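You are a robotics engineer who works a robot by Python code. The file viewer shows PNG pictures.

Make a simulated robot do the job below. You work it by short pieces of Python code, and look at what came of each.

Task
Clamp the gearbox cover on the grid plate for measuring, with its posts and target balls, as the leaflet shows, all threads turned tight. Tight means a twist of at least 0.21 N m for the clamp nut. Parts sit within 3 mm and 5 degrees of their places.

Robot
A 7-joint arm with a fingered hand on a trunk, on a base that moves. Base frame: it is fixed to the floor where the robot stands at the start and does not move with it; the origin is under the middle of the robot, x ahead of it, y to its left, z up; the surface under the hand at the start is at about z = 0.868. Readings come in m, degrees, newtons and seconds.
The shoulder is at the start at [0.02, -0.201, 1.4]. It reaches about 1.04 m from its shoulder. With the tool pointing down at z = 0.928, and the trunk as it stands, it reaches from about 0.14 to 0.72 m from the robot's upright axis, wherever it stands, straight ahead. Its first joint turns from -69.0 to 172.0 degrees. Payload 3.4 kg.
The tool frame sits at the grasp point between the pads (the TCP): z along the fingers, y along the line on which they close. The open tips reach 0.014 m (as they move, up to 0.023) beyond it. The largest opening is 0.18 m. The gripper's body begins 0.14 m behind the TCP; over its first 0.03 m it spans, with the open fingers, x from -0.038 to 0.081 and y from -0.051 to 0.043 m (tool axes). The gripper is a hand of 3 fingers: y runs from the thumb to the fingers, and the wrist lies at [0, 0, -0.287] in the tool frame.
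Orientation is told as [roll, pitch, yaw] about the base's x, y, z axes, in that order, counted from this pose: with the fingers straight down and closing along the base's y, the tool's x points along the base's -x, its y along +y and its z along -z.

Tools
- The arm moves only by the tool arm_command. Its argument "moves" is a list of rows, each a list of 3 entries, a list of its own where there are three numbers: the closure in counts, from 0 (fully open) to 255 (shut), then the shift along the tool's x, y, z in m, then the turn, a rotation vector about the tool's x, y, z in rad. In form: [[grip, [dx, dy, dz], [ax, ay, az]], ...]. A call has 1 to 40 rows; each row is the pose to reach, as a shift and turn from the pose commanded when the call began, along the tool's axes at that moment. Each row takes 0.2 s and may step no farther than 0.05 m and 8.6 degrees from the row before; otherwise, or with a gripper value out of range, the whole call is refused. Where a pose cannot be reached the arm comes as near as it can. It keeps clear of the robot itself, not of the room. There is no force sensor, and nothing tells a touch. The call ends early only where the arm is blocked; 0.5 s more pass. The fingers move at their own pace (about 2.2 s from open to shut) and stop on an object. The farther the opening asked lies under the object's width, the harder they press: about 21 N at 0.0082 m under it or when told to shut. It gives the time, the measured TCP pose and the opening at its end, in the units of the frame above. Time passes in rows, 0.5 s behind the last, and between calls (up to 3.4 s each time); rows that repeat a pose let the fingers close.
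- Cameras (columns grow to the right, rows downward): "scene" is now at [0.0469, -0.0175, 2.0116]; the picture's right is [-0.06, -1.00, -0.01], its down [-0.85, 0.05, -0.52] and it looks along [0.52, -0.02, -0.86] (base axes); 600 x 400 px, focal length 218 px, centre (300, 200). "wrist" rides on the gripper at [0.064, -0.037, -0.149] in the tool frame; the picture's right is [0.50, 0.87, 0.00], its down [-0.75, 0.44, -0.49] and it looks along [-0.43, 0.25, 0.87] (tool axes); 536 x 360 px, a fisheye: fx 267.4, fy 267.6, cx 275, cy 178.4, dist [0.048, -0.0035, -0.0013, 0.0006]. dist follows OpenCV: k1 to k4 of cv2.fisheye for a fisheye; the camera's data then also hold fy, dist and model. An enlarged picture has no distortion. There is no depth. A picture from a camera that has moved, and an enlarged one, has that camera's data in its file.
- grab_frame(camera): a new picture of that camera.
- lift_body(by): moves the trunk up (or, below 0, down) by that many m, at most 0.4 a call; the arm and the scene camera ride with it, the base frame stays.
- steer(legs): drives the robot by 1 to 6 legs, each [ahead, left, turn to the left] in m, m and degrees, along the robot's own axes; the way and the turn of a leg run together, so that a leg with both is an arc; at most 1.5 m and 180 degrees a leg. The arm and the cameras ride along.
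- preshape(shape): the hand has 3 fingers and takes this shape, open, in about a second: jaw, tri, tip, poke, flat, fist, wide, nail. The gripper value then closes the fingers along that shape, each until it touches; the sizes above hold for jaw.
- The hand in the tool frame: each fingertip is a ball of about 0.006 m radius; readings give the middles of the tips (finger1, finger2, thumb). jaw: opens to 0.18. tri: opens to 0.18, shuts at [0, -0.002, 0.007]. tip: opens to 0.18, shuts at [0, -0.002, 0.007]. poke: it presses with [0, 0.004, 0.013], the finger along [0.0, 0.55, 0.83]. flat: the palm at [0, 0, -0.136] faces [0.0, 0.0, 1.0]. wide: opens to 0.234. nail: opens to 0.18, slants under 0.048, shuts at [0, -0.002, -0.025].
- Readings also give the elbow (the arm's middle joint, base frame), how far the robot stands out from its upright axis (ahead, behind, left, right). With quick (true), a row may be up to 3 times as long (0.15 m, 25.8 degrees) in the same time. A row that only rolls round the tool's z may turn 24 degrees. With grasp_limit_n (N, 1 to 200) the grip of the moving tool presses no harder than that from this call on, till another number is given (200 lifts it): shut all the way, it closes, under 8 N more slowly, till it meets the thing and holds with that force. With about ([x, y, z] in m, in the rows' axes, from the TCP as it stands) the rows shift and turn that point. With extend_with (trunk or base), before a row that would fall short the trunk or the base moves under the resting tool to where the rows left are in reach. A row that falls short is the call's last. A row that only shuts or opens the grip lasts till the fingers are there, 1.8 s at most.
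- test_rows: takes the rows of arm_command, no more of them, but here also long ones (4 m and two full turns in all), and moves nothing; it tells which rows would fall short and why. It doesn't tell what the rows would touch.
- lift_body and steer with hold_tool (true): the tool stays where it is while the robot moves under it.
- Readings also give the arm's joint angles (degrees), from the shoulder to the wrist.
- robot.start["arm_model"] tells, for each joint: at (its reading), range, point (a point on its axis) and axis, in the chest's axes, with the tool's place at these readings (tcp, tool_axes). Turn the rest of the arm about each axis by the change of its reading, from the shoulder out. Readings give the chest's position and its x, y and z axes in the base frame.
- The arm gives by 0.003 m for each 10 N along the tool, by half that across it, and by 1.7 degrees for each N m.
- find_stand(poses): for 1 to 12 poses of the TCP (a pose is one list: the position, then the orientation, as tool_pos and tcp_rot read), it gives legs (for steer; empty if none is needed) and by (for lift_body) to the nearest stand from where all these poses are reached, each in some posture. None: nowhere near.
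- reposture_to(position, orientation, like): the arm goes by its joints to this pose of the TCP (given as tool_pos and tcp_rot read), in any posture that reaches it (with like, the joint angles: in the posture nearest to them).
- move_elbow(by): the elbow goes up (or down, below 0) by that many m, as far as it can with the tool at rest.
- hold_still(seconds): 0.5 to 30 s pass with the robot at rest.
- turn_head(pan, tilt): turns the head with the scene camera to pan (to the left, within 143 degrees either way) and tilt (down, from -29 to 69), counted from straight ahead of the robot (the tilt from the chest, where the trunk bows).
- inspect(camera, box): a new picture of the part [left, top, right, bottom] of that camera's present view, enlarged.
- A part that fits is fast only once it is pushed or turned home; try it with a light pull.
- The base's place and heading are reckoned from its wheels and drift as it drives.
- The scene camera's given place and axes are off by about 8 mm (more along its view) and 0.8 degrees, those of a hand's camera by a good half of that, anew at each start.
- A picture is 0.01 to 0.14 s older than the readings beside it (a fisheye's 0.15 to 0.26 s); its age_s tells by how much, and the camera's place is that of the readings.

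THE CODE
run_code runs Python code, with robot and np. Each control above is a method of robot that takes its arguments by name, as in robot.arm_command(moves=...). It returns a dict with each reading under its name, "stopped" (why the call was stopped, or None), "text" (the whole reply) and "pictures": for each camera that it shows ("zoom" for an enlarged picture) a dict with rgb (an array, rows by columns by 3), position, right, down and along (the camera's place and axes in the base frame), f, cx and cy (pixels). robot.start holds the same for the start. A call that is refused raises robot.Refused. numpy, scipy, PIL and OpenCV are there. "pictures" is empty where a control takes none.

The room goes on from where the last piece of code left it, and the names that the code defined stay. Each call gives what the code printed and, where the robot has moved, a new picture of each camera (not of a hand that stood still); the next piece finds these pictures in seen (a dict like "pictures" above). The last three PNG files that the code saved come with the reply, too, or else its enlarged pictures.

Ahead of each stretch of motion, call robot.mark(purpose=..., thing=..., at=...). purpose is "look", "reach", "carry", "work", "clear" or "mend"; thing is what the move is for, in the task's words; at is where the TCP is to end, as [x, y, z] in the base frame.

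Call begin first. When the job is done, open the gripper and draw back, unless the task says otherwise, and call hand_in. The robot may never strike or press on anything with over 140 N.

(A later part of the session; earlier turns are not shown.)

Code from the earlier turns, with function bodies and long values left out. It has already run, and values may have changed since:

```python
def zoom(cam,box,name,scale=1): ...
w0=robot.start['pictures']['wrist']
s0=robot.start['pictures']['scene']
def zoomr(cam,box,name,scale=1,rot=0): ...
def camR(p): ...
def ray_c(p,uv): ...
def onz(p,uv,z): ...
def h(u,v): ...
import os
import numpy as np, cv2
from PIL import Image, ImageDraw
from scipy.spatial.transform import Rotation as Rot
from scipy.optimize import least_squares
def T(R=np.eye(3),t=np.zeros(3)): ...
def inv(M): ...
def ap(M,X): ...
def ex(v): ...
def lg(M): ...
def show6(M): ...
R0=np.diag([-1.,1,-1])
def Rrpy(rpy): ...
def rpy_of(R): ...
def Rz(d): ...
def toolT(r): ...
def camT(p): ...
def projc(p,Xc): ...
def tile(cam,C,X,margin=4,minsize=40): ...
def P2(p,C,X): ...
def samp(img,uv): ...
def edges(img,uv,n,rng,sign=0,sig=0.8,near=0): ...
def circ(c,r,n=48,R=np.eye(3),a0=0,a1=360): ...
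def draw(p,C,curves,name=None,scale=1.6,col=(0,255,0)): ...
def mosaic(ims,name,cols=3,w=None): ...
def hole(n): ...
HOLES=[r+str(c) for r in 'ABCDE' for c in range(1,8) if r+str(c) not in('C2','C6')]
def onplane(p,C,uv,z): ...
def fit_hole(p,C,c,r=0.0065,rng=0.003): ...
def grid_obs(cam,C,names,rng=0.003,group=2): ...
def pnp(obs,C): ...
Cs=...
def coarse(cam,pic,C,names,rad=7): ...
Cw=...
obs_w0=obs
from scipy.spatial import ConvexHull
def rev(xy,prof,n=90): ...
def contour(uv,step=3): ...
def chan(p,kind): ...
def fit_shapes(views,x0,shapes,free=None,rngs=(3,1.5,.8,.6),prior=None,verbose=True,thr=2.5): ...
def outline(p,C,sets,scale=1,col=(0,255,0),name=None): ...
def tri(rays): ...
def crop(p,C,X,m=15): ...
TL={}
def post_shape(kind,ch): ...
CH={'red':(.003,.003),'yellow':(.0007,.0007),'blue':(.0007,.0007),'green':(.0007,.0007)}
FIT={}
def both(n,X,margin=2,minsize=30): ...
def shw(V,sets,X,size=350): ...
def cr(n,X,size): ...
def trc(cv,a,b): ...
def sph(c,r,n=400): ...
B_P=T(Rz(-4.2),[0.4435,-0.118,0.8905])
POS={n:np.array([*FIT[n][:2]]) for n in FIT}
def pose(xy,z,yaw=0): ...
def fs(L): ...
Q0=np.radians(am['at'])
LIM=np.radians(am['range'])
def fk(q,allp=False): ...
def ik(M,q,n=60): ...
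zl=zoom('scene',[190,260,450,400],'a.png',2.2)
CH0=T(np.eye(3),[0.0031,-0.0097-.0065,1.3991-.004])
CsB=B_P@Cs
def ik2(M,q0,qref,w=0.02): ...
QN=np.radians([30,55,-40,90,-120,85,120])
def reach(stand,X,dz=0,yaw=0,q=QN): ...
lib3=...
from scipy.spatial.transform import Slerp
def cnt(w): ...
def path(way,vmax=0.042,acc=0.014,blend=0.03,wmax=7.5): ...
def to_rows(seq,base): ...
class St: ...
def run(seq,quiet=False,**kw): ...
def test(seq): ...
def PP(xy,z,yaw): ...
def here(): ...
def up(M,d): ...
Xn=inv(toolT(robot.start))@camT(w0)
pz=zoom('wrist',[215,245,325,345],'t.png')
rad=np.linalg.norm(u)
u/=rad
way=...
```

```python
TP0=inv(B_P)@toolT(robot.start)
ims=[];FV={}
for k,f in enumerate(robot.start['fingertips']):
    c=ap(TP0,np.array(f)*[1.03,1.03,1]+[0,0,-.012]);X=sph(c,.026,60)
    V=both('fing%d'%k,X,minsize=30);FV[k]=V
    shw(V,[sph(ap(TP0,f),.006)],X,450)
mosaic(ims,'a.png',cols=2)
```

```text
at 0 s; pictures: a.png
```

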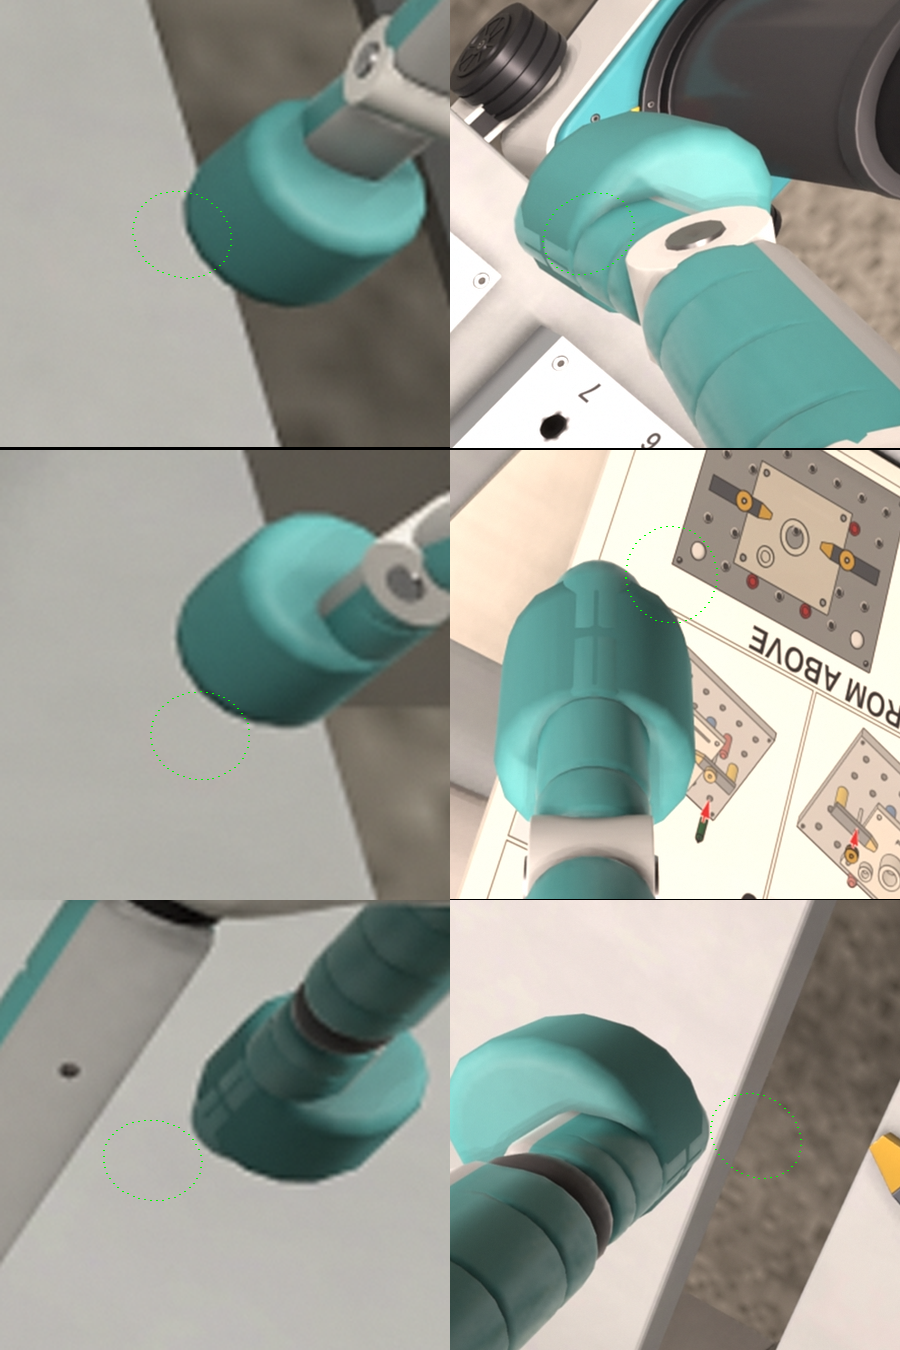

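```python
def teal(p):
    a=p['rgb'].astype(float);p['teal']=-300*((a[...,1]+a[...,2])/2-a[...,0])/(a.sum(2)+30)
AZ=[30,150,270]
def cap_pts(az,rc,r,z0,z1,tilt=0,f=.002):
    prof=[(r-f,z0),(r-f*.3,z0+f*.3),(r,z0+f),(r,z1-f),(r-f*.3,z1-f*.3),(r-f,z1)]
    X=rev([0,0],prof,40)@Rot.from_euler('y',tilt).as_matrix().T+[rc,0,0]
    return X@Rz(az).T
views=[v for k in range(3) for v in FV[k]]
for p,C in views: teal(p)
def hand_shapes(x):
    M=TP0@ex(x[:6]);return [(ap(M,cap_pts(az,x[6],x[7],x[8],x[9],x[10])),'teal') for az in AZ]
x=np.r_[0.003,-.007,-.003,0,0,0,.102,.012,-.012,.007,0]
x=fit_shapes(views,x,hand_shapes,free=[0,1,2,6,7,8],rngs=(5,4,3,2),thr=1.5)
x=fit_shapes(views,x,hand_shapes,free=[0,1,2,3,4,5,6,7,8,10],rngs=(2,1.5,1,.8),thr=1.5);xh=x
ims=[]
for k,f in enumerate(robot.start['fingertips']):
    M=TP0@ex(x[:6]);c=ap(M,np.array(f)*[1.05,1.05,1]+[0,0,-.008]);X=sph(c,.022,60)
    shw(FV[k],[hand_shapes(x)[k],sph(ap(M,f),.006)],X,450)
mosaic(ims,'a.png',cols=2)
print('plate in base',show6(toolT(robot.start)@inv(M)),'cam in tool',show6(inv(M)@Cw))
```

```text
fit [ -2.45  -9.66  -8.39   0.     0.     0.   100.49  11.72 -11.3    7.     0.  ] [(128, 0.2), (109, 0.31), (143, 0.33), (142, 0.22), (142, 0.43), (144, 0.32)]
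 fit [ -2.53  -9.72  -8.27  -8.71   0.28  -1.11 100.62  11.71 -13.02   7.   123.07] [(149, 0.14), (112, 0.4), (148, 0.14), (131, 0.08), (150, 0.36), (142, 0.18)]
plate in base [ 441.53 -111.23  878.38   -0.5    -0.04   -4.26] cam in tool [  61.88  -30.66 -135.86  -26.17  -15.45   58.45]
at 0 s; pictures: a.png
```

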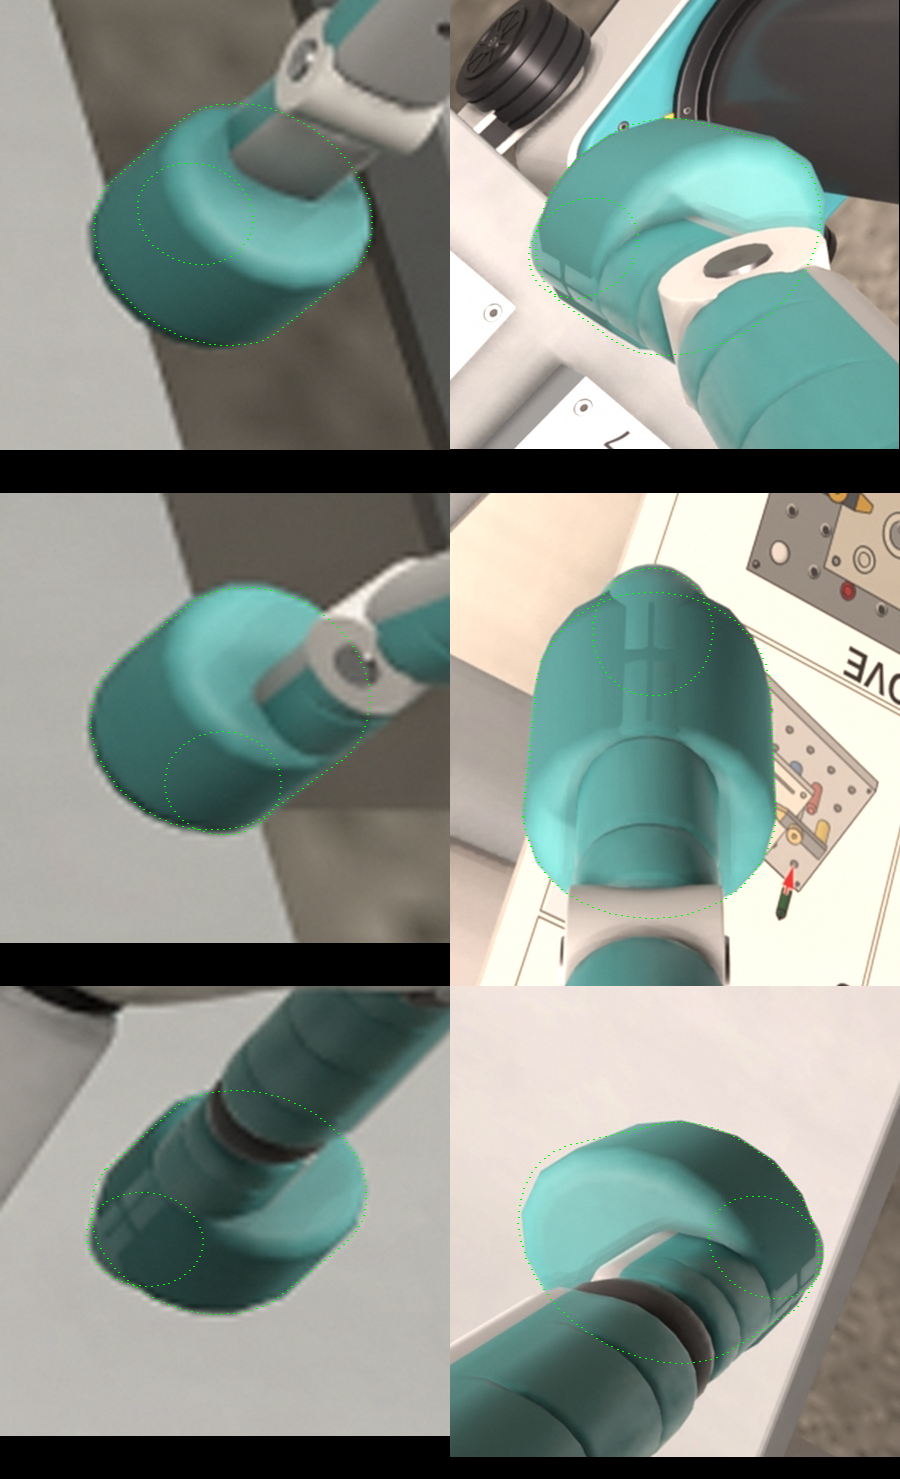

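```python
Mh=TP0@ex(xh[:6]);Xc=inv(Mh)@Cw
CAL=[dict(tool=toolT(robot.start),cam=camT(w0),C=Cw.copy(),obs=obs_w0,r={k:v for k,v in robot.start.items() if k!='pictures'})]
B_P=T(Rz(-4.26),[0.4415,-0.1112,0.880])
robot.mark(purpose='reach',thing='rest post',at=PP(POS['blue4'],.018,50)[:3,3].tolist())
r=run(path([here(),(PP([-.13,-.08],.19,30),cnt(.09),None)]))
print(r['text'])
def locate(r,names=None,coarse_=False,rng=.004,store=True,verbose=True):
    pic=robot.grab_frame(camera='wrist')['pictures']['wrist']
    C=inv(B_P)@toolT(r)@Xc;names=names or [n for n in HOLES if n not in USED]
    if coarse_: C,b=coarse('wrist',pic,C,names);print('coarse',b)
    C0=C.copy()
    for it in range(2):
        obs=grid_obs('wrist',C,names,rng=rng if it==0 else .0015,group=2)
        if len(obs)<4: print('only',len(obs),'holes');return None
        C,e=pnp(obs,C);names=[n for n in names] if it==0 else names
    good=[o for o,k in zip(obs,e) if k<.25];C,e=pnp(good,C)
    if store: CAL.append(dict(tool=toolT(r),cam=camT(pic),C=C.copy(),obs=good,r={k:v for k,v in r.items() if k!='pictures'}))
    if verbose: print(len(good),'holes, worst',e.max().round(2),'| tool in plate',(C@inv(Xc))[:3,3]*1e3,rpy_of((C@inv(Xc))[:3,:3]).round(2),'| vs reading',show6(inv(C0@inv(Xc))@C@inv(Xc)),'| camnom',show6(inv(toolT(r))@camT(pic)))
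    return C
USED=set()
C=locate(r,coarse_=True)
```

```text
t 4.0 rows 13 pos [0.3057, -0.1799, 1.0719] rot [-0.2, 0.1, 25.7] grip 0.0895 err(tool mm,deg) [-0.42  1.38 -1.9   0.2   0.1   0.04] q [53.5, 57.1, -55.8, 134.3, -102.5, 105.0, 134.0]
time: 4.0
tool_pos: [0.3057, -0.1799, 1.0719]
tcp_rot: [-0.2, 0.1, 25.7]
grip_width: 0.0895
shape: jaw
fingertips: [[0.0437, 0.0256, 0.0081], [-0.0442, 0.0259, 0.008], [-0.0002, -0.0505, 0.0082]]
joint angles: [53.5, 57.1, -55.8, 134.3, -102.5, 105.0, 134.0]
elbow: [0.216, -0.5094, 1.2775]
joints allow a turn about the tool's z of: [40.0, -300.0]
trunk travel left (down, up): [-0.506, 0.037]
robot x, y, heading: [0.0011, 0.0016, -0.1]
stands out: [0.418, 0.256, 0.238, 0.594]
chest position: [0.0032, -0.0068, 1.4007]
chest axes: [[1.0, 0.0, -0.003], [0.0, 1.0, 0.0045], [0.003, -0.0045, 1.0]]
head pan, tilt: [-3.4, 58.7]
coarse (np.float64(3520.724009281905), array([0.002, 0.002, 0.   ]))
29 holes, worst 0.09 | tool in plate [-129.2156  -81.3117  189.8169] [ 0.33  0.16 29.98] | vs reading [-2.34 -2.16  2.09 -0.53  0.06 -0.02] | camnom [  64.57  -36.6  -149.26  -26.79  -15.42   58.67]
at 4 s; pictures: scene, wrist, 151_zoom.png, 152_zoom.png, 153_zoom.png
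```

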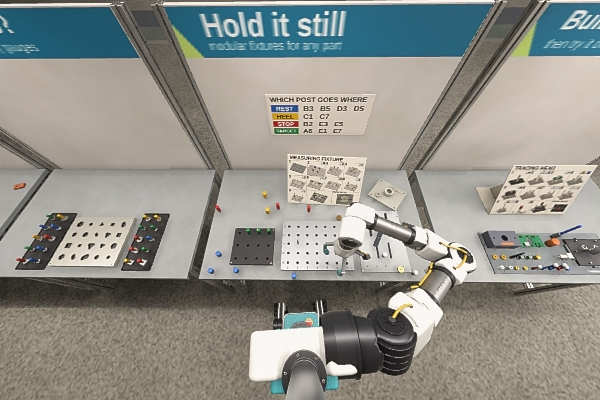

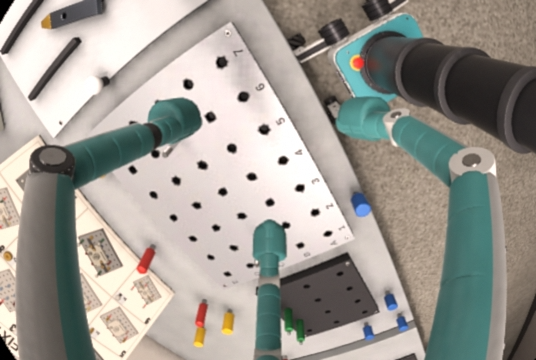

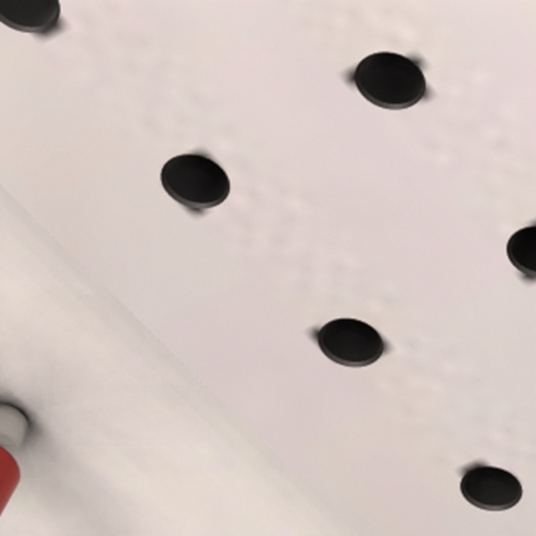

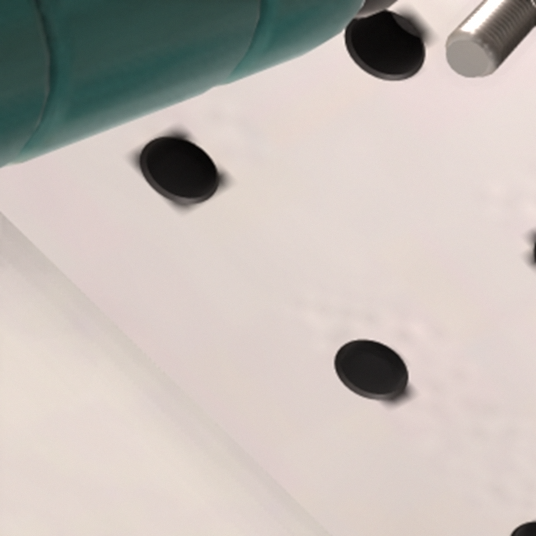

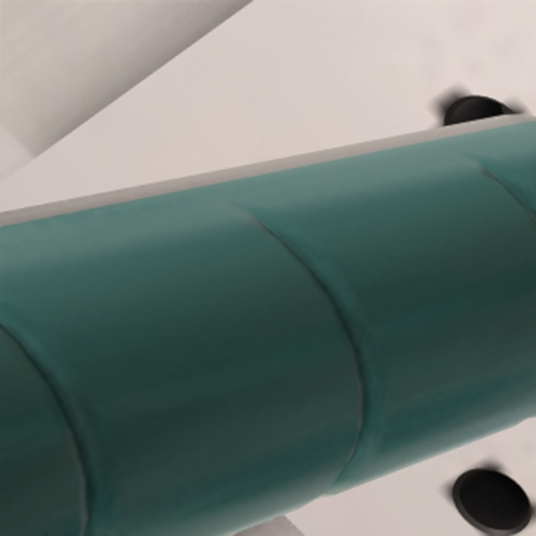

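```python
r=run(path([here(),(PP(POS['blue4'],.10,42),cnt(.045),None,.04),(PP(POS['blue4'],.062,42),cnt(.045),None)]))
print(r['fingertips'])
C=locate(r,coarse_=True)
def post_view(n,kind,C,x0,free=(0,1),rngs=(3,1.5,.8,.5),extra=[]):
    X=rev(x0[:2],[(x0[2]+.004,x0[3]-.015),(x0[2]+.004,x0[4]+.003)],12);p=tile('wrist',C,X)
    sh=post_shape(kind,CH[kind]);x=fit_shapes([(p,C)]+extra,x0,sh,free=free,rngs=rngs);return x,p,sh
x,p,sh=post_view('blue4','blue',C,FIT['blue4'],free=range(5),extra=[(TL['blue4','scene'],Cs)])
outline(p,C,sh(x),scale=1.2,name='a.png')
```

```text
t 6.3 rows 9 pos [0.2818, 0.0182, 0.9432] rot [0.1, 0.2, 37.7] grip 0.0463 err(tool mm,deg) [ 1.32  1.45 -1.2  -0.1   0.2   0.04] q [54.0, 24.3, -80.7, 119.5, -121.8, 100.0, 142.0]
[[0.0252, 0.0129, 0.0072], [-0.0253, 0.0141, 0.0068], [0.0001, -0.0293, 0.0072]]
coarse (np.float64(1849.0471489049812), array([0.   , 0.002, 0.   ]))
14 holes, worst 0.05 | tool in plate [-167.6219  117.1632   64.083 ] [ 0.46  0.37 42.02] | vs reading [-2.25  0.64 -0.89 -0.36  0.17 -0.06] | camnom [  63.38  -37.73 -148.65  -26.65  -15.49   58.58]
 fit [-166.89  116.98   11.84   -7.24   22.54] [(180, 0.06), (147, 0.03)]
at 6 s; pictures: scene, wrist, a.png
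```

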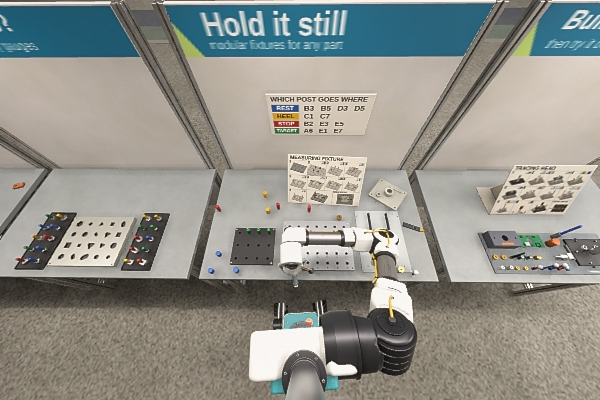

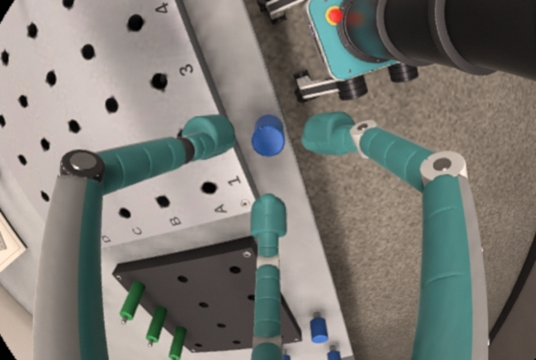

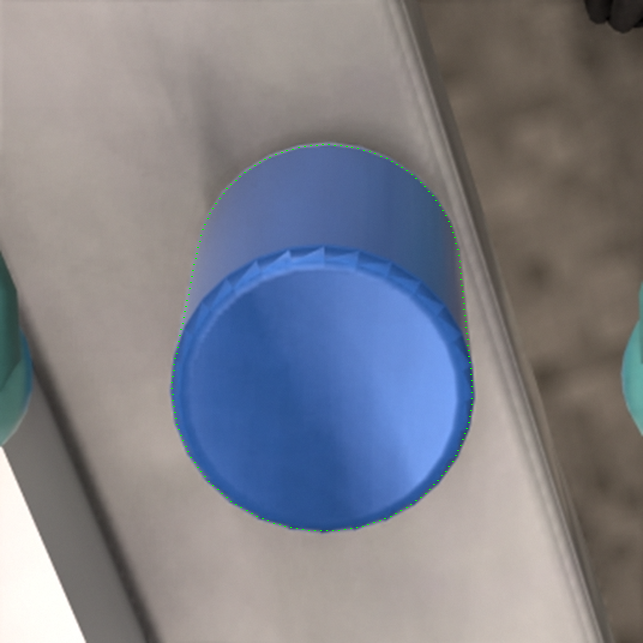

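```python
def calib(key='cam',idx=None,scale=True,sx=.02):
    D=[CAL[i] for i in (idx or range(len(CAL)))]
    X0=(inv(T(R0,[0,0,0]))@T(R0,[0,0,0]))
    Xin=inv(Xnom)@Xc if key=='cam' else Xc
    def res(v):
        B=B_P@ex(np.r_[v[:3],0,0,v[3]]);X=Xin@ex(v[4:10]);s=1+v[10]*scale;out=[]
        for d in D:
            Cq=d['C'].copy();Cq[:3,3]*=s;e=lg(inv(d[key]@X)@B@Cq);out+=list(e[:3]/.0007)+list(e[3:]/np.radians(.08))
        return np.r_[out,v[4:7]/sx,v[10]/.05]
    s=least_squares(res,np.zeros(11),x_scale=1e-3);v=s.x
    print(key,'scale',1+v[10],'B',show6(B_P@ex(np.r_[v[:3],0,0,v[3]])),'X',show6((Xnom if key=='cam' else np.eye(4))@Xin@ex(v[4:10])))
    print((s.fun[:6*len(D)].reshape(-1,6)*[.7,.7,.7,.08,.08,.08]).round(2));return v
Xnom=T(Rot.from_rotvec(np.radians([-26.71,-15.48,58.62])).as_matrix(),[.064,-.037,-.149])
calib('cam',sx=.002);calib('tool',sx=.002)
for a,b in[(0,1),(1,2),(0,2)]: print(np.linalg.norm(CAL[a]['cam'][:3,3]-CAL[b]['cam'][:3,3]),np.linalg.norm(CAL[a]['C'][:3,3]-CAL[b]['C'][:3,3]))
def scene_pose(names=None):
    pic=robot.grab_frame(camera='scene')['pictures']['scene']
    C=inv(B_P)@camT(pic)@Xs;names=names or [n for n in HOLES if n not in USED]
    for it in range(2):
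        obs=grid_obs('scene',C,names,rng=.004 if it==0 else .002,group=4);C,e=pnp(obs,C)
    good=[o for o,k in zip(obs,e) if k<.3];C,e=pnp(good,C);print('scene',len(good),e.max().round(2),show6(inv(inv(B_P)@camT(pic)@Xs)@C));return C
Xs=inv(camT(s0))@B_P@Cs
Cs2=scene_pose()
M=C@inv(Xc);X=ap(M,rev([0,0],[(.05,-.02),(.05,.014)],12))
pw=[tile('wrist',C,ap(M,cap_pts(az,.034,.014,-.016,.014))) for az in AZ];ps=tile('scene',Cs2,X,minsize=30)
views2=[(p,C) for p in pw]+[(ps,Cs2)]
for p,_ in views2: teal(p)
def hs(x): 
    Mx=M@ex(x[:6]);return [(ap(Mx,cap_pts(az,x[6],x[7],x[8],x[9],x[10])),'teal') for az in AZ]
x2=fit_shapes(views2[:3],np.r_[np.zeros(6),.034,.0117,-.013,.007,0.1],hs,free=[0,1,2,5,6,10],rngs=(2,1.5,1,.8),thr=1.5)
mosaic([outline(p,c,hs(x2)) for p,c in views2],'a.png',cols=2,w=450)
```

```text
cam scale 1.00479862876575 B [ 444.08 -108.56  879.73    0.      0.     -4.16] X [  59.    -32.42 -135.84  -26.56  -15.13   58.43]
[[ 0.18 -0.53  0.5  -0.07  0.02  0.05]
 [-1.82 -1.6   0.55 -0.02 -0.03 -0.05]
 [ 1.28  2.29 -0.95  0.09  0.01 -0.  ]]
tool scale 1.0013898063705982 B [ 443.08 -107.56  880.81    0.      0.     -4.06] X [  58.71  -31.9  -135.83  -26.57  -15.09   58.33]
[[-0.25 -0.54  0.83 -0.07 -0.01  0.02]
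 [-0.7  -1.44  0.35 -0.06  0.04  0.03]
 [ 0.62  2.21 -1.06  0.13 -0.03 -0.05]]
0.38420825082238924 0.3824873322971521
0.23002167289192554 0.23079089985227857
0.609719812700883 0.6096172778019567
scene 17 0.14 [-2.03  1.16  0.2   0.05  0.09 -0.03]
 fit [  -0.68    0.2     5.79    0.      0.      1.6    36.33   11.7   -13.      7.   -230.75] [(77, 0.37), (130, 0.13), (77, 0.14)]
at 6 s; pictures: a.png
```

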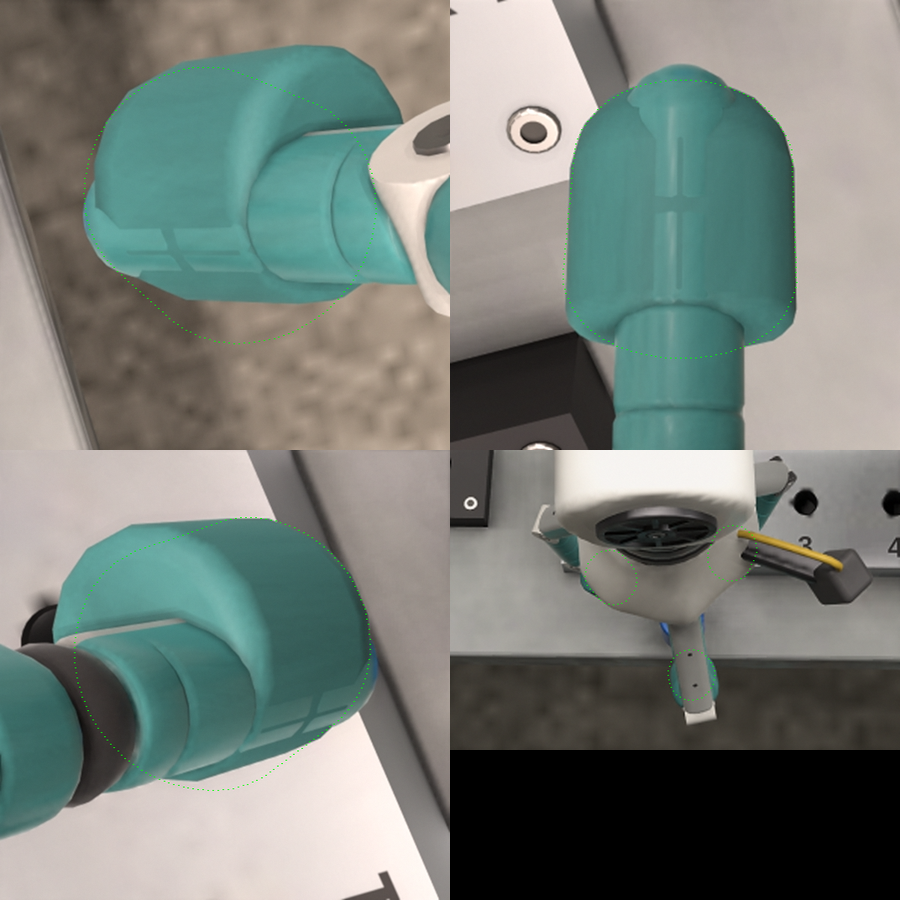

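```python
def finger_pts(az,rb,zb,tilt,d=.0055,r=.0117,z0=-.020,z1=0.0,rs=.006):
    Ry=Rot.from_euler('y',tilt).as_matrix()
    cap=cap_pts(0,d,r,z0,z1,0)@Ry.T+[rb,0,zb];ball=sph([rb,0,zb],rs,500)
    link=rev([0.0005,0],[(.0075,z0-.04),(.0075,z0+.002)],16)@Ry.T+[rb,0,zb]
    return cap@Rz(az).T,ball@Rz(az).T,link@Rz(az).T
def outside(*sets,m=2):
    def keep(q,n,p,C):
        ok=np.ones(len(q),bool)
        for X in sets:
            eq=ConvexHull(P2(p,C,X)).equations;ok&=(q@eq[:,:2].T+eq[:,2]).max(1)>m
        return ok
    return keep
def hand_model(M,rb,tilt,dims,zb=(.007,.007,.007)):
    out=[]
    for k,az in enumerate(AZ):
        cap,ball,link=[ap(M,X) for X in finger_pts(az,rb[k],zb[k],tilt,*dims)]
        out+=[(cap,'teal',outside(ball,link)),(ball,'teal',outside(cap))]
    return out
def hs(x): return hand_model(M@ex(x[:6]),[x[6]]*3,x[7],x[8:13])
for t0 in(-.3,-.5):
    x2=fit_shapes(views2[:3],np.r_[0,0,0,0,0,0,.029,t0,.0055,.0117,-.020,0,.006],hs,free=[0,1,2,5,6,7],rngs=(3,2,1.5,1),thr=1.5)
x2=fit_shapes(views2[:3],x2,hs,free=[0,1,2,5,6,7,8,10,11],rngs=(1,.8,.6),thr=1.5)
mosaic([outline(p,c,hs(x2)) for p,c in views2[:3]],'a.png',cols=3,w=450)
```

```text
fit [  -0.17   -0.04    1.14    0.      0.      1.45   28.91 -437.79    5.5    11.7   -20.      0.      6.  ] [(59, 0.54), (17, 0.06), (112, 0.12), (28, 0.12), (111, 0.07), (18, 0.5)]
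 fit [  -0.12   -0.07    1.12    0.      0.      0.85   28.92 -430.62    5.5    11.7   -20.      0.      6.  ] [(59, 0.45), (17, 0.03), (112, 0.13), (28, 0.15), (111, 0.07), (19, 0.52)]
 fit [  -0.69    0.23    2.23    0.      0.      1.17   29.12 -415.67    5.88   11.7   -20.22    1.49    6.  ] [(43, 0.3), (14, 0.05), (124, 0.1), (25, 0.05), (109, 0.06), (15, 0.34)]
at 6 s; pictures: a.png
```

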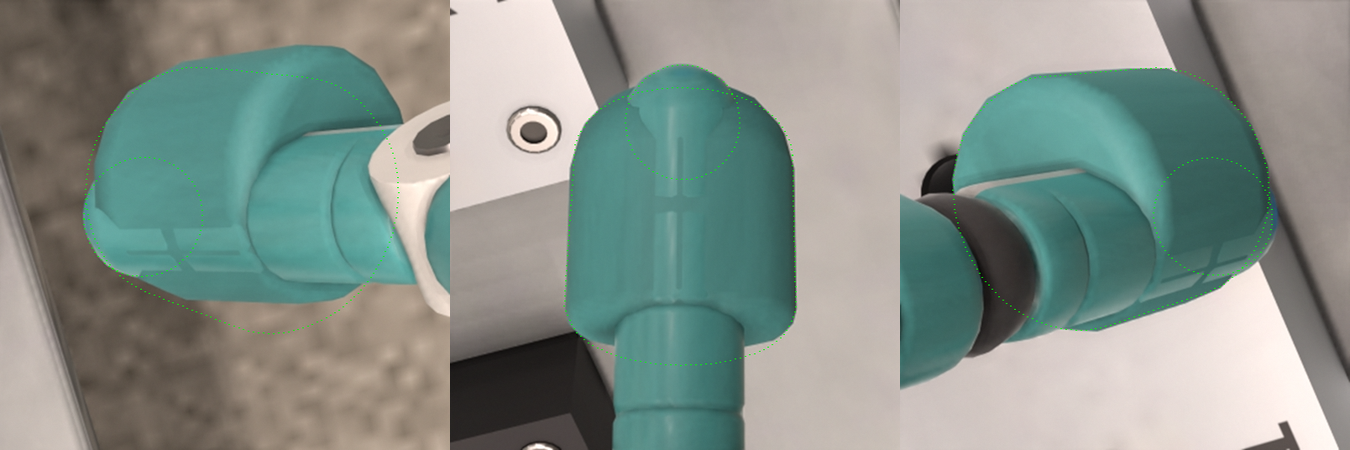

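```python
ctip=ap(inv(Xc),np.array([-.0004,.0001,.007+.0015]))
Rn=Rot.from_rotvec(np.radians([-26.56,-15.11,58.42])).as_matrix()
Xc=T(Rn,np.array([0,0,.007])-Rn@ctip);print(show6(Xc))
def sync(C):
    global B_P
    Mt=C@inv(Xc);old=B_P[:3,3].copy()
    B_P=T(B_P[:3,:3],St.cmd[:3,3]-B_P[:3,:3]@Mt[:3,3])
    print('tool in plate',(Mt[:3,3]*1e3).round(2),rpy_of(Mt[:3,:3]).round(2),'aim was off by',(B_P[:3,:3].T@(old-B_P[:3,3])*1e3).round(2));return Mt
def locate(names=None,coarse_=False,rng=.004,do_sync=True):
    r=St.r;pic=robot.grab_frame(camera='wrist')['pictures']['wrist'];St.pic=pic
    C=inv(B_P)@St.cmd@Xc;names=names or [n for n in HOLES if n not in USED]
    if coarse_: C,b=coarse('wrist',pic,C,names)
    for it in range(2):
        obs=grid_obs('wrist',C,names,rng=rng if it==0 else .0015,group=2)
        if len(obs)<4: print('only',len(obs),'holes');return None
        C,e=pnp(obs,C)
    good=[o for o,k in zip(obs,e) if k<.2];C,e=pnp(good,C)
    CAL.append(dict(tool=toolT(r),cmd=St.cmd.copy(),cam=camT(pic),C=C.copy(),obs=good,r={k:v for k,v in r.items() if k!='pictures'}))
    print(len(good),'of',len(obs),'holes, worst',e.max().round(2),end=' | ')
    if do_sync: sync(C)
    else: Mt=C@inv(Xc);print('tool in plate',(Mt[:3,3]*1e3).round(2),rpy_of(Mt[:3,:3]).round(2))
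    return C
B_P=T(Rz(-4.2),B_P[:3,3]);sync(C)
G=PP([-.1669,.11698],.020,42)
robot.mark(purpose='reach',thing='rest post',at=G[:3,3].tolist())
r=run(path([here(),(G,cnt(.040),.02)]))
C=locate()
```

```text
[  61.99  -32.08 -137.2   -26.56  -15.11   58.42]
tool in plate [-167.45  117.54   62.58] [-0.01  0.28 41.88] aim was off by [-0.66  0.39  0.58]
t 7.5 rows 4 pos [0.2836, 0.0165, 0.9013] rot [0.1, 0.2, 37.7] grip 0.0384 err(tool mm,deg) [ 0.97 -0.2  -1.88 -0.1   0.2   0.1 ] q [51.0, 25.2, -83.2, 116.4, -126.2, 95.8, 139.5]
12 of 12 holes, worst 0.09 | tool in plate [-166.61  115.04   18.45] [ 0.01  0.17 41.84] aim was off by [ 0.29 -1.94 -1.55]
at 8 s; pictures: scene, wrist, 195_zoom.png, 196_zoom.png, 197_zoom.png
```

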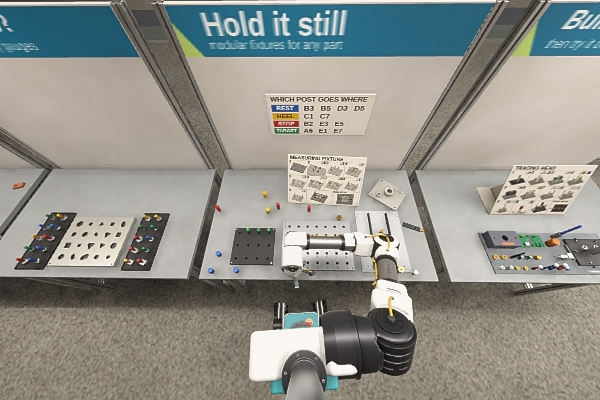

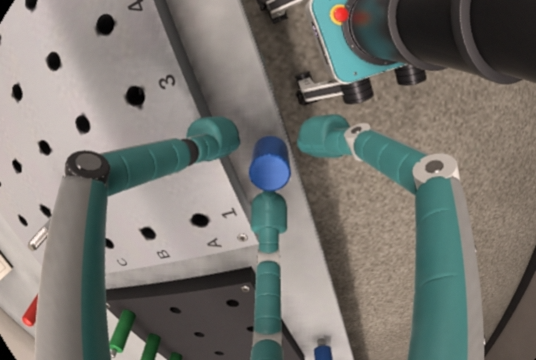

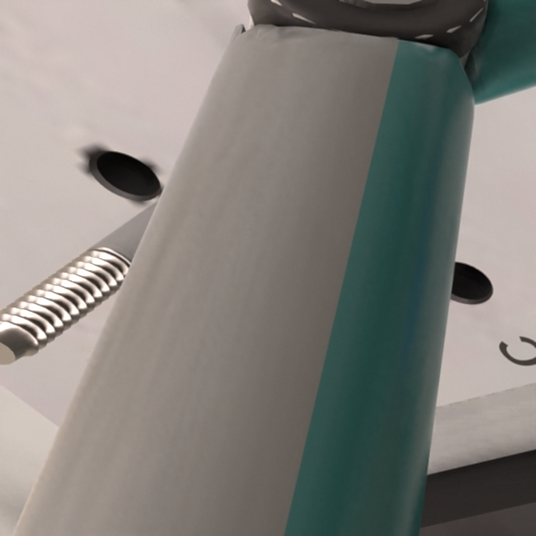

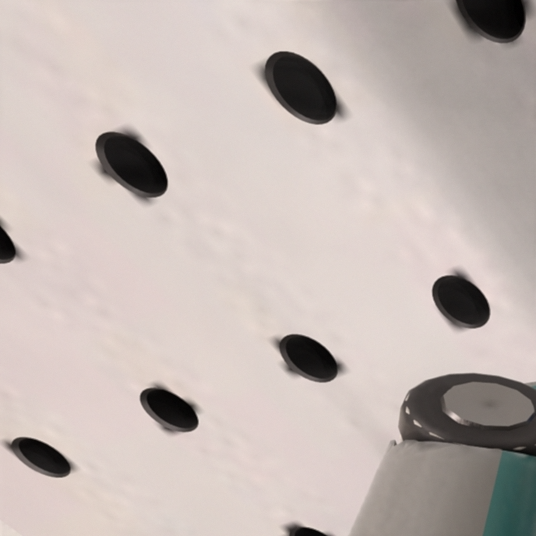

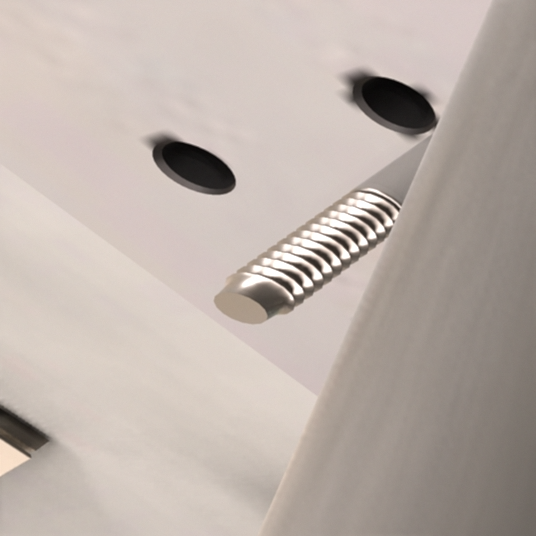

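```python
def blank(): Image.new('RGB',(8,8)).save('a.png')
C=locate(do_sync=False);print(St.pic['age_s'])
for c,r in St.log: print(r['time'],r['chest position'],r['chest axes'][2],r['robot x, y, heading'],r['elbow'],(np.array(r['tool_pos'])-c[:3,3])*1e3)
for d in CAL[1:]: print((d['cam']@inv(Xnom))[:3,3], (d['C']@inv(Xc))[:3,3])
x,p,sh=post_view('blue4','blue',C,FIT['blue4'],free=(0,1))
outline(p,C,sh(x),scale=.7,name='a.png')
```

```text
12 of 12 holes, worst 0.09 | tool in plate [-166.61  115.04   18.45] [ 0.01  0.17 41.83]
0.176
4.0 [0.0032, -0.0068, 1.4007] [0.003, -0.0045, 1.0] [0.0011, 0.0016, -0.1] [0.216, -0.5094, 1.2775] [-0.2166  1.4222  1.9   ]
6.3 [0.0037, -0.0046, 1.3979] [0.0034, -0.0026, 1.0] [0.0011, 0.0015, -0.1] [0.3205, -0.3275, 1.1896] [-1.9311  0.3441  1.2   ]
7.5 [0.0036, -0.0048, 1.3979] [0.0033, -0.0028, 1.0] [0.0011, 0.0016, -0.1] [0.3048, -0.3349, 1.1736] [-0.6411 -0.7539  1.8817]
[ 0.3049 -0.1796  1.0722] [-0.129  -0.081   0.1883]
[0.2828 0.0179 0.9428] [-0.1675  0.1175  0.0626]
[0.2831 0.0167 0.9008] [-0.1666  0.115   0.0185]
[0.2831 0.0167 0.9008] [-0.1666  0.115   0.0184]
 fit [-166.97  117.     11.8    -7.     22.9 ] [(180, 0.06)]
at 8 s; pictures: a.png
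```

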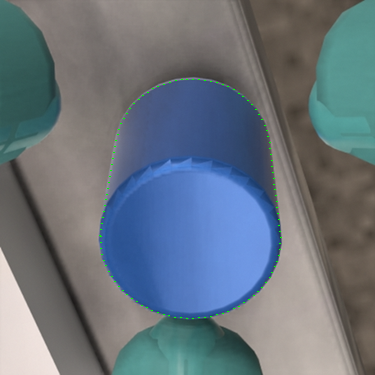

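```python
G=PP([-.16695,.1170],.0195,42)
r=run([(G,cnt(.031))])
C=locate();blank()
```

```text
t 8.3 rows 1 pos [0.2827, 0.0187, 0.901] rot [0.1, 0.2, 37.7] grip 0.0282 err(tool mm,deg) [ 1.4   0.4  -0.53 -0.1   0.2   0.1 ] q [51.0, 24.9, -83.2, 116.2, -126.2, 95.9, 139.6]
12 of 12 holes, worst 0.05 | tool in plate [-166.52  117.23   18.06] [ 0.03  0.13 41.83] aim was off by [ 0.43  0.23 -1.44]
at 9 s; pictures: scene, wrist, a.png
```

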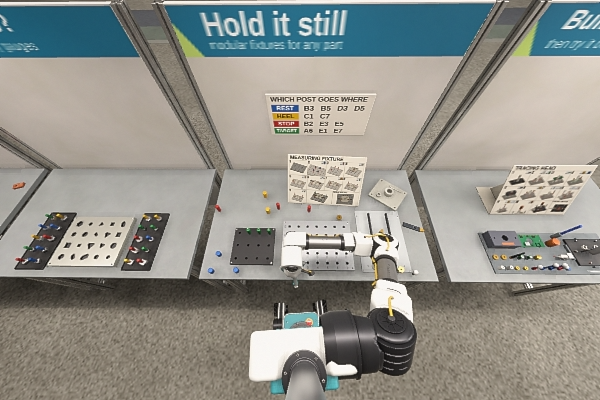

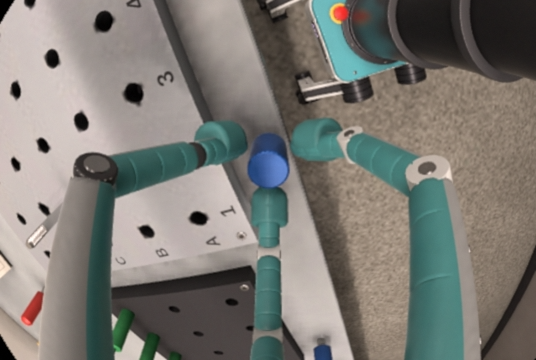

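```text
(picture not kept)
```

```python
r=run([(St.cmd,255)]);print(r['fingertips'])
C=locate(do_sync=False)
def held_post(kind,dims,x0=None,C=None,name='a.png',free=(0,1,2,3,4),rngs=(2.5,1.5,.8,.5),pri=.001):
    """pose of a held post in the tool frame. x: top centre x,y,z and tilts; dims: radius, height"""
    rr,H=dims;ch=CH[kind]
    body=rev([0,0],[(rr,H),(rr,ch[1]),(rr-ch[0],0)],60);top=circ([0,0,0],rr-.0012,60)
    x0=np.array(x0,float)
    def pose(x): return T(Rot.from_rotvec([x[3],x[4],0]).as_matrix(),x[:3])
    p=tile('wrist',Xc,ap(pose(x0),rev([0,0],[(rr+.003,-.004),(rr+.003,H+.016)],12)))
    teal(p);a=p['rgb'].astype(float)
    m=((a[...,1]-a[...,0])>18)&((a[...,2]-a[...,0])>12)&(abs(a[...,1]-a[...,2])<.45*(a[...,1]-a[...,0]))
    m=cv2.morphologyEx(m.astype(np.uint8),cv2.MORPH_OPEN,np.ones((7,7),np.uint8));p['mask']=cv2.dilate(m,np.ones((15,15),np.uint8))
    sh=lambda x:[(ap(pose(x),body),kind)]
    x=fit_shapes([(p,Xc)],x0,sh,free=free,rngs=rngs,verbose=False,prior=lambda z:[(z[2]-x0[2])/pri*.5])
    M=pose(x);print('held top',(x[:3]*1e3).round(2),'tilt',np.degrees(x[3:]).round(2),'at tips',(ap(M,[0,0,.007-x[2]])*1e3).round(2),'peg end',(ap(M,[0,0,H+.0145])*1e3).round(2))
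    if name: outline(p,Xc,sh(x),scale=.9,name=name)
    return M,x
DIM={'blue':(.0117,.030),'red':(.00955,.051),'yellow':(.01165,.044),'green':(.00875,.050)}
Hp,xp=held_post('blue',DIM['blue'],[0,0,(C@inv(Xc))[2,3]-.0229,0,0],pri=.0002)
```

```text
t 10.0 rows 1 pos [0.2827, 0.0186, 0.9008] rot [0.1, 0.2, 37.7] grip 0.0199 err(tool mm,deg) [ 1.46  0.32 -0.33 -0.1   0.2   0.1 ] q [51.0, 24.9, -83.2, 116.2, -126.2, 95.9, 139.6]
[[0.013, 0.0075, 0.0073], [-0.0139, 0.0088, 0.0068], [0.0009, -0.0133, 0.0059]]
12 of 12 holes, worst 0.04 | tool in plate [-166.53  117.09   17.87] [ 0.04  0.15 41.83]
held top [-0.21  3.03 -5.04] tilt [4.48 0.44] at tips [-0.12  2.09  6.96] peg end [ 0.13 -0.45 39.32]
at 10 s; pictures: scene, wrist, a.png
```

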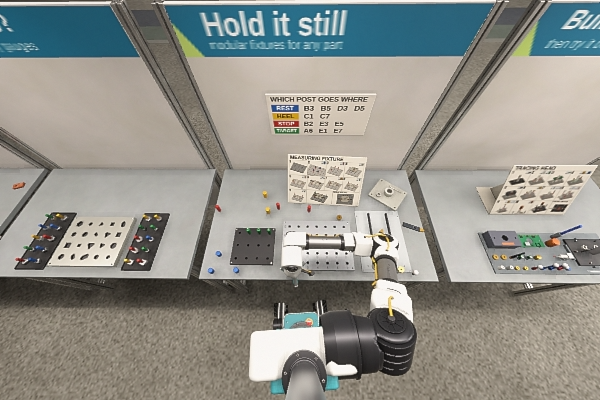

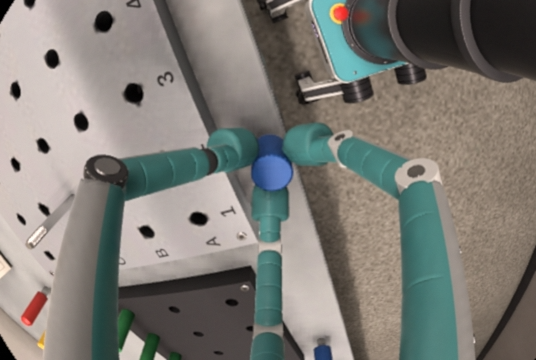

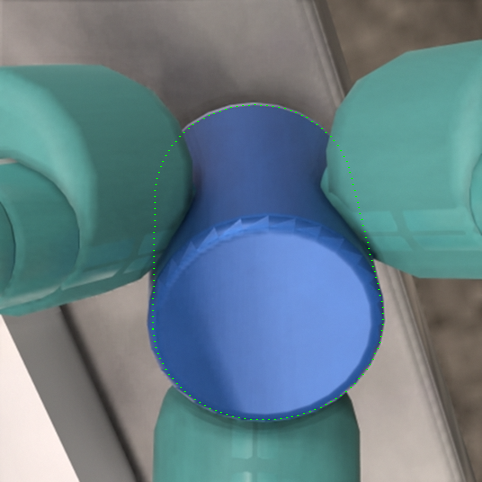

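```python
def over(hn,gap,H,yaw,Hp):
    "tool pose with the held post upright, its peg's end gap above the plate"
    return PP(hole(hn),gap+.0145+H,yaw)@inv(Hp)
Gt=over('B3',.008,.030,42,Hp)
robot.mark(purpose='carry',thing='rest post',at=over('B3',-.0145,.030,42,Hp)[:3,3].tolist())
r=run(path([here(),(up(St.cmd,.048),255,.02,.015),(up(Gt,.018),255,None,.015),(Gt,255,.012)]))
C=locate()
Hp,xp=held_post('blue',DIM['blue'],xp,pri=.0005)
def peg_err(C,Hp,hn,H):
    M=C@inv(Xc)@Hp;e=ap(M,[0,0,H+.0145])-hole(hn);t=rpy_of(M[:3,:3])
    print('peg end vs hole',(e*1e3).round(2),'post rpy',t.round(2),'top z',round(M[2,3]*1e3,2));return e
peg_err(C,Hp,'B3',.030)
```

```text
t 12.4 rows 10 pos [0.3968, -0.0587, 0.9311] rot [4.6, -0.6, 37.8] grip 0.0195 err(tool mm,deg) [ 0.1  -0.02 -1.47 -0.12 -0.16 -0.03] q [55.3, 37.7, -74.6, 107.0, -114.2, 88.5, 117.5]
19 of 19 holes, worst 0.07 | tool in plate [-48.37  48.76  49.77] [ 4.61 -0.57 41.9 ] aim was off by [-0.    0.82  2.53]
held top [ 0.81  2.08 -7.13] tilt [ 3.21 -0.65] at tips [0.65 1.28 6.98] peg end [ 0.3  -0.42 37.3 ]
peg end vs hole [-0.05  0.72 12.55] post rpy [ 1.4  -1.22 41.86] top z 57.03
at 12 s; pictures: scene, wrist, a.png
```

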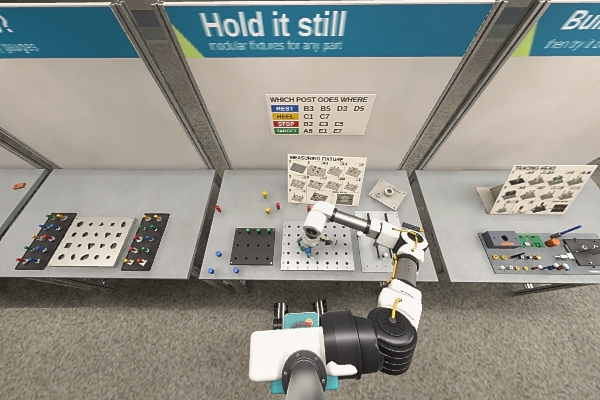

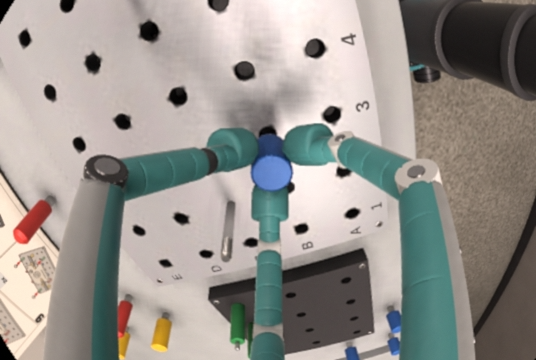

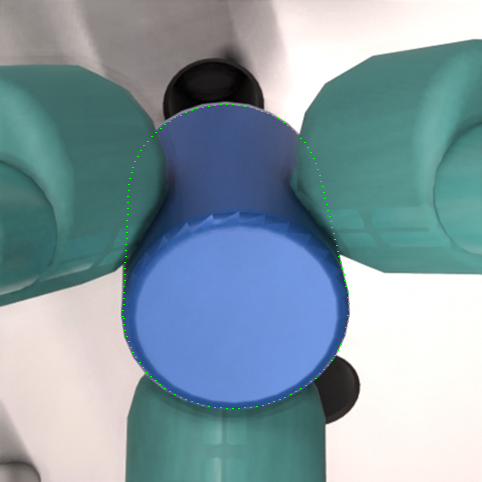

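```python
def tealmask(p,k=7,dil=13):
    a=p['rgb'].astype(float);s=a.sum(2)/3+10
    m=((a[...,1]-a[...,0])/s>.15)&((a[...,2]-a[...,0])/s>.1)&(abs(a[...,1]-a[...,2])<.45*(a[...,1]-a[...,0]))
    m=cv2.morphologyEx(m.astype(np.uint8),cv2.MORPH_OPEN,np.ones((k,k),np.uint8));p['mask']=cv2.dilate(m,np.ones((dil,dil),np.uint8));return p
def held2(kind,dims,x0,C,Csn,free=(0,1,2,3,4),rngs=(2.5,1.5,.8,.5),pri=.002,name='a.png'):
    rr,H=dims;ch=CH[kind];body=rev([0,0],[(rr,H),(rr,ch[1]),(rr-ch[0],0)],60);x0=np.array(x0,float)
    def pose(x): return T(Rot.from_rotvec([x[3],x[4],0]).as_matrix(),x[:3])
    X=ap(pose(x0),rev([0,0],[(rr+.003,-.004),(rr+.003,H+.016)],12))
    V=[(tealmask(tile('wrist',Xc,X)),Xc)]
    if Csn is not None:
        Ct=Xc@inv(C)@Csn;V.append((tealmask(crop(tile('scene',Ct,X,minsize=30),Ct,X,30),5,9),Ct))
    sh=lambda x:[(ap(pose(x),body),kind)]
    x=fit_shapes(V,x0,sh,free=free,rngs=rngs,prior=lambda z:[(z[2]-x0[2])/pri*.5])
    M=pose(x);print('held top',(x[:3]*1e3).round(2),'tilt',np.degrees(x[3:]).round(2),'at tips',(ap(M,[0,0,.007-x[2]])*1e3).round(2),'peg end',(ap(M,[0,0,H+.0145])*1e3).round(2))
    if name: mosaic([outline(p,c,sh(x),scale=420/p['rgb'].shape[1]) for p,c in V],name,cols=2)
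    return M,x
Cs2=scene_pose()
DIM['blue']=(.01183,.030)
Hp,xp=held2('blue',DIM['blue'],[-.0002,.003,-.005,.07,0],C,Cs2)
peg_err(C,Hp,'B3',.030)
```

```text
scene 25 0.1 [-0.3   0.39  0.2   0.   -0.03 -0.06]
 fit [  0.28   2.46  -6.    66.54 -11.58] [(84, 0.05), (57, 0.34)]
held top [ 0.28  2.46 -6.  ] tilt [ 3.81 -0.66] at tips [0.13 1.6  6.97] peg end [-0.24 -0.5  38.4 ]
peg end vs hole [ 0.36  1.1  11.46] post rpy [ 0.8  -1.23 41.86] top z 55.95
at 12 s; pictures: a.png
```

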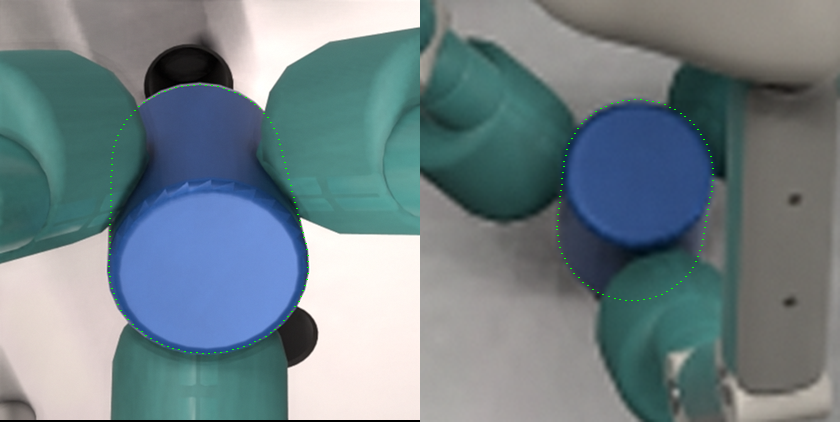

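```python
r=run(path([here(),(over('B3',.0025,.030,42,Hp),255,.006)]))
C=locate()
Hp,xp=held_post('blue',DIM['blue'],xp,free=(0,1,3,4))
peg_err(C,Hp,'B3',.030)
```

```text
t 13.3 rows 2 pos [0.3971, -0.0583, 0.9224] rot [4.1, 0.7, 37.8] grip 0.0195 err(tool mm,deg) [-0.52  0.15 -1.68 -0.29  0.04  0.02] q [55.1, 36.7, -75.4, 105.5, -114.8, 89.1, 117.4]
19 of 19 holes, worst 0.06 | tool in plate [-48.19  48.61  38.96] [ 4.16  0.49 41.91] aim was off by [ 0.28  0.   -1.88]
held top [ 0.05  2.14 -6.  ] tilt [ 2.97 -0.53] at tips [-0.07  1.47  6.98] peg end [-0.36 -0.16 38.43]
peg end vs hole [0.08 0.59 0.61] post rpy [ 1.19 -0.04 41.89] top z 45.1
at 13 s; pictures: scene, wrist, a.png
```

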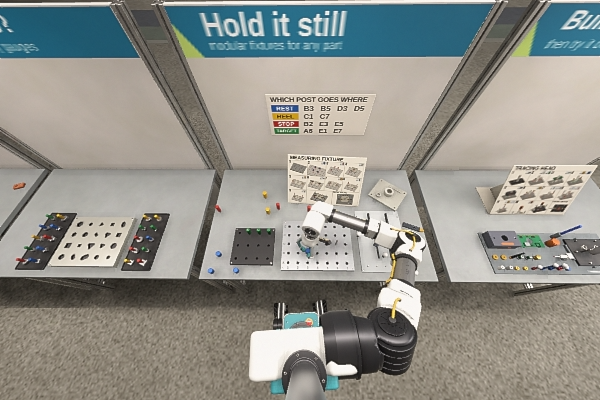

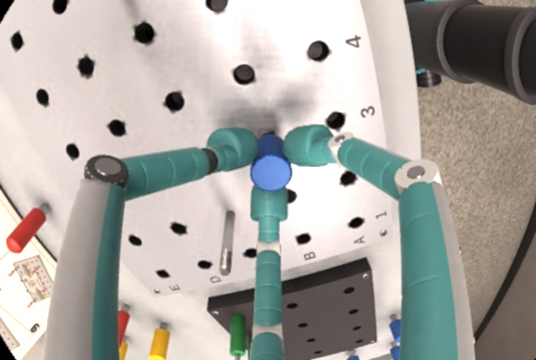

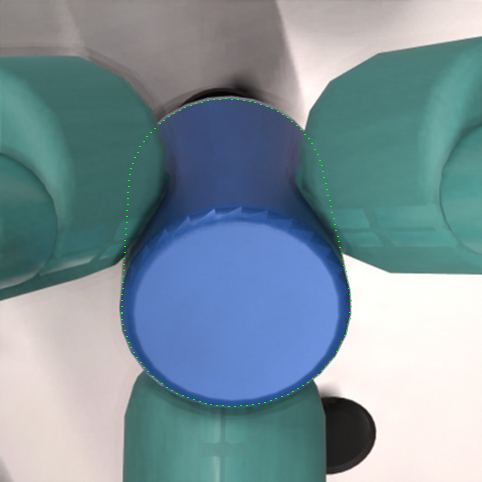

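```python
robot.mark(purpose='work',thing='rest post',at=over('B3',-.0145,.030,42,Hp)[:3,3].tolist())
r=run(path([here(),(over('B3',-.001,.030,42,Hp),255,.003,0),(over('B3',-.0175,.030,42,Hp),255,.005)]))
C=locate(do_sync=False);print('aimed tool',(inv(B_P)@St.cmd)[:3,3]*1e3)
Hp,xp=held_post('blue',DIM['blue'],xp,pri=.001)
peg_err(C,Hp,'B3',.030)
```

```text
t 14.5 rows 5 pos [0.3955, -0.0582, 0.9072] rot [3.3, 0.6, 37.8] grip 0.0199 err(tool mm,deg) [ 0.28  0.92 -4.5  -0.33  0.07  0.02] q [54.1, 36.2, -76.2, 104.7, -116.7, 88.1, 117.5]
20 of 20 holes, worst 0.08 | tool in plate [-48.72  48.8   24.52] [ 3.27  0.67 41.87]
aimed tool [-48.7807  48.6352  20.8933]
held top [-0.02  1.95 -5.96] tilt [ 2.94 -0.49] at tips [-0.13  1.28  6.98] peg end [-0.4  -0.33 38.48]
peg end vs hole [ -0.     0.15 -13.91] post rpy [ 0.33  0.18 41.86] top z 30.59
at 14 s; pictures: scene, wrist, a.png
```

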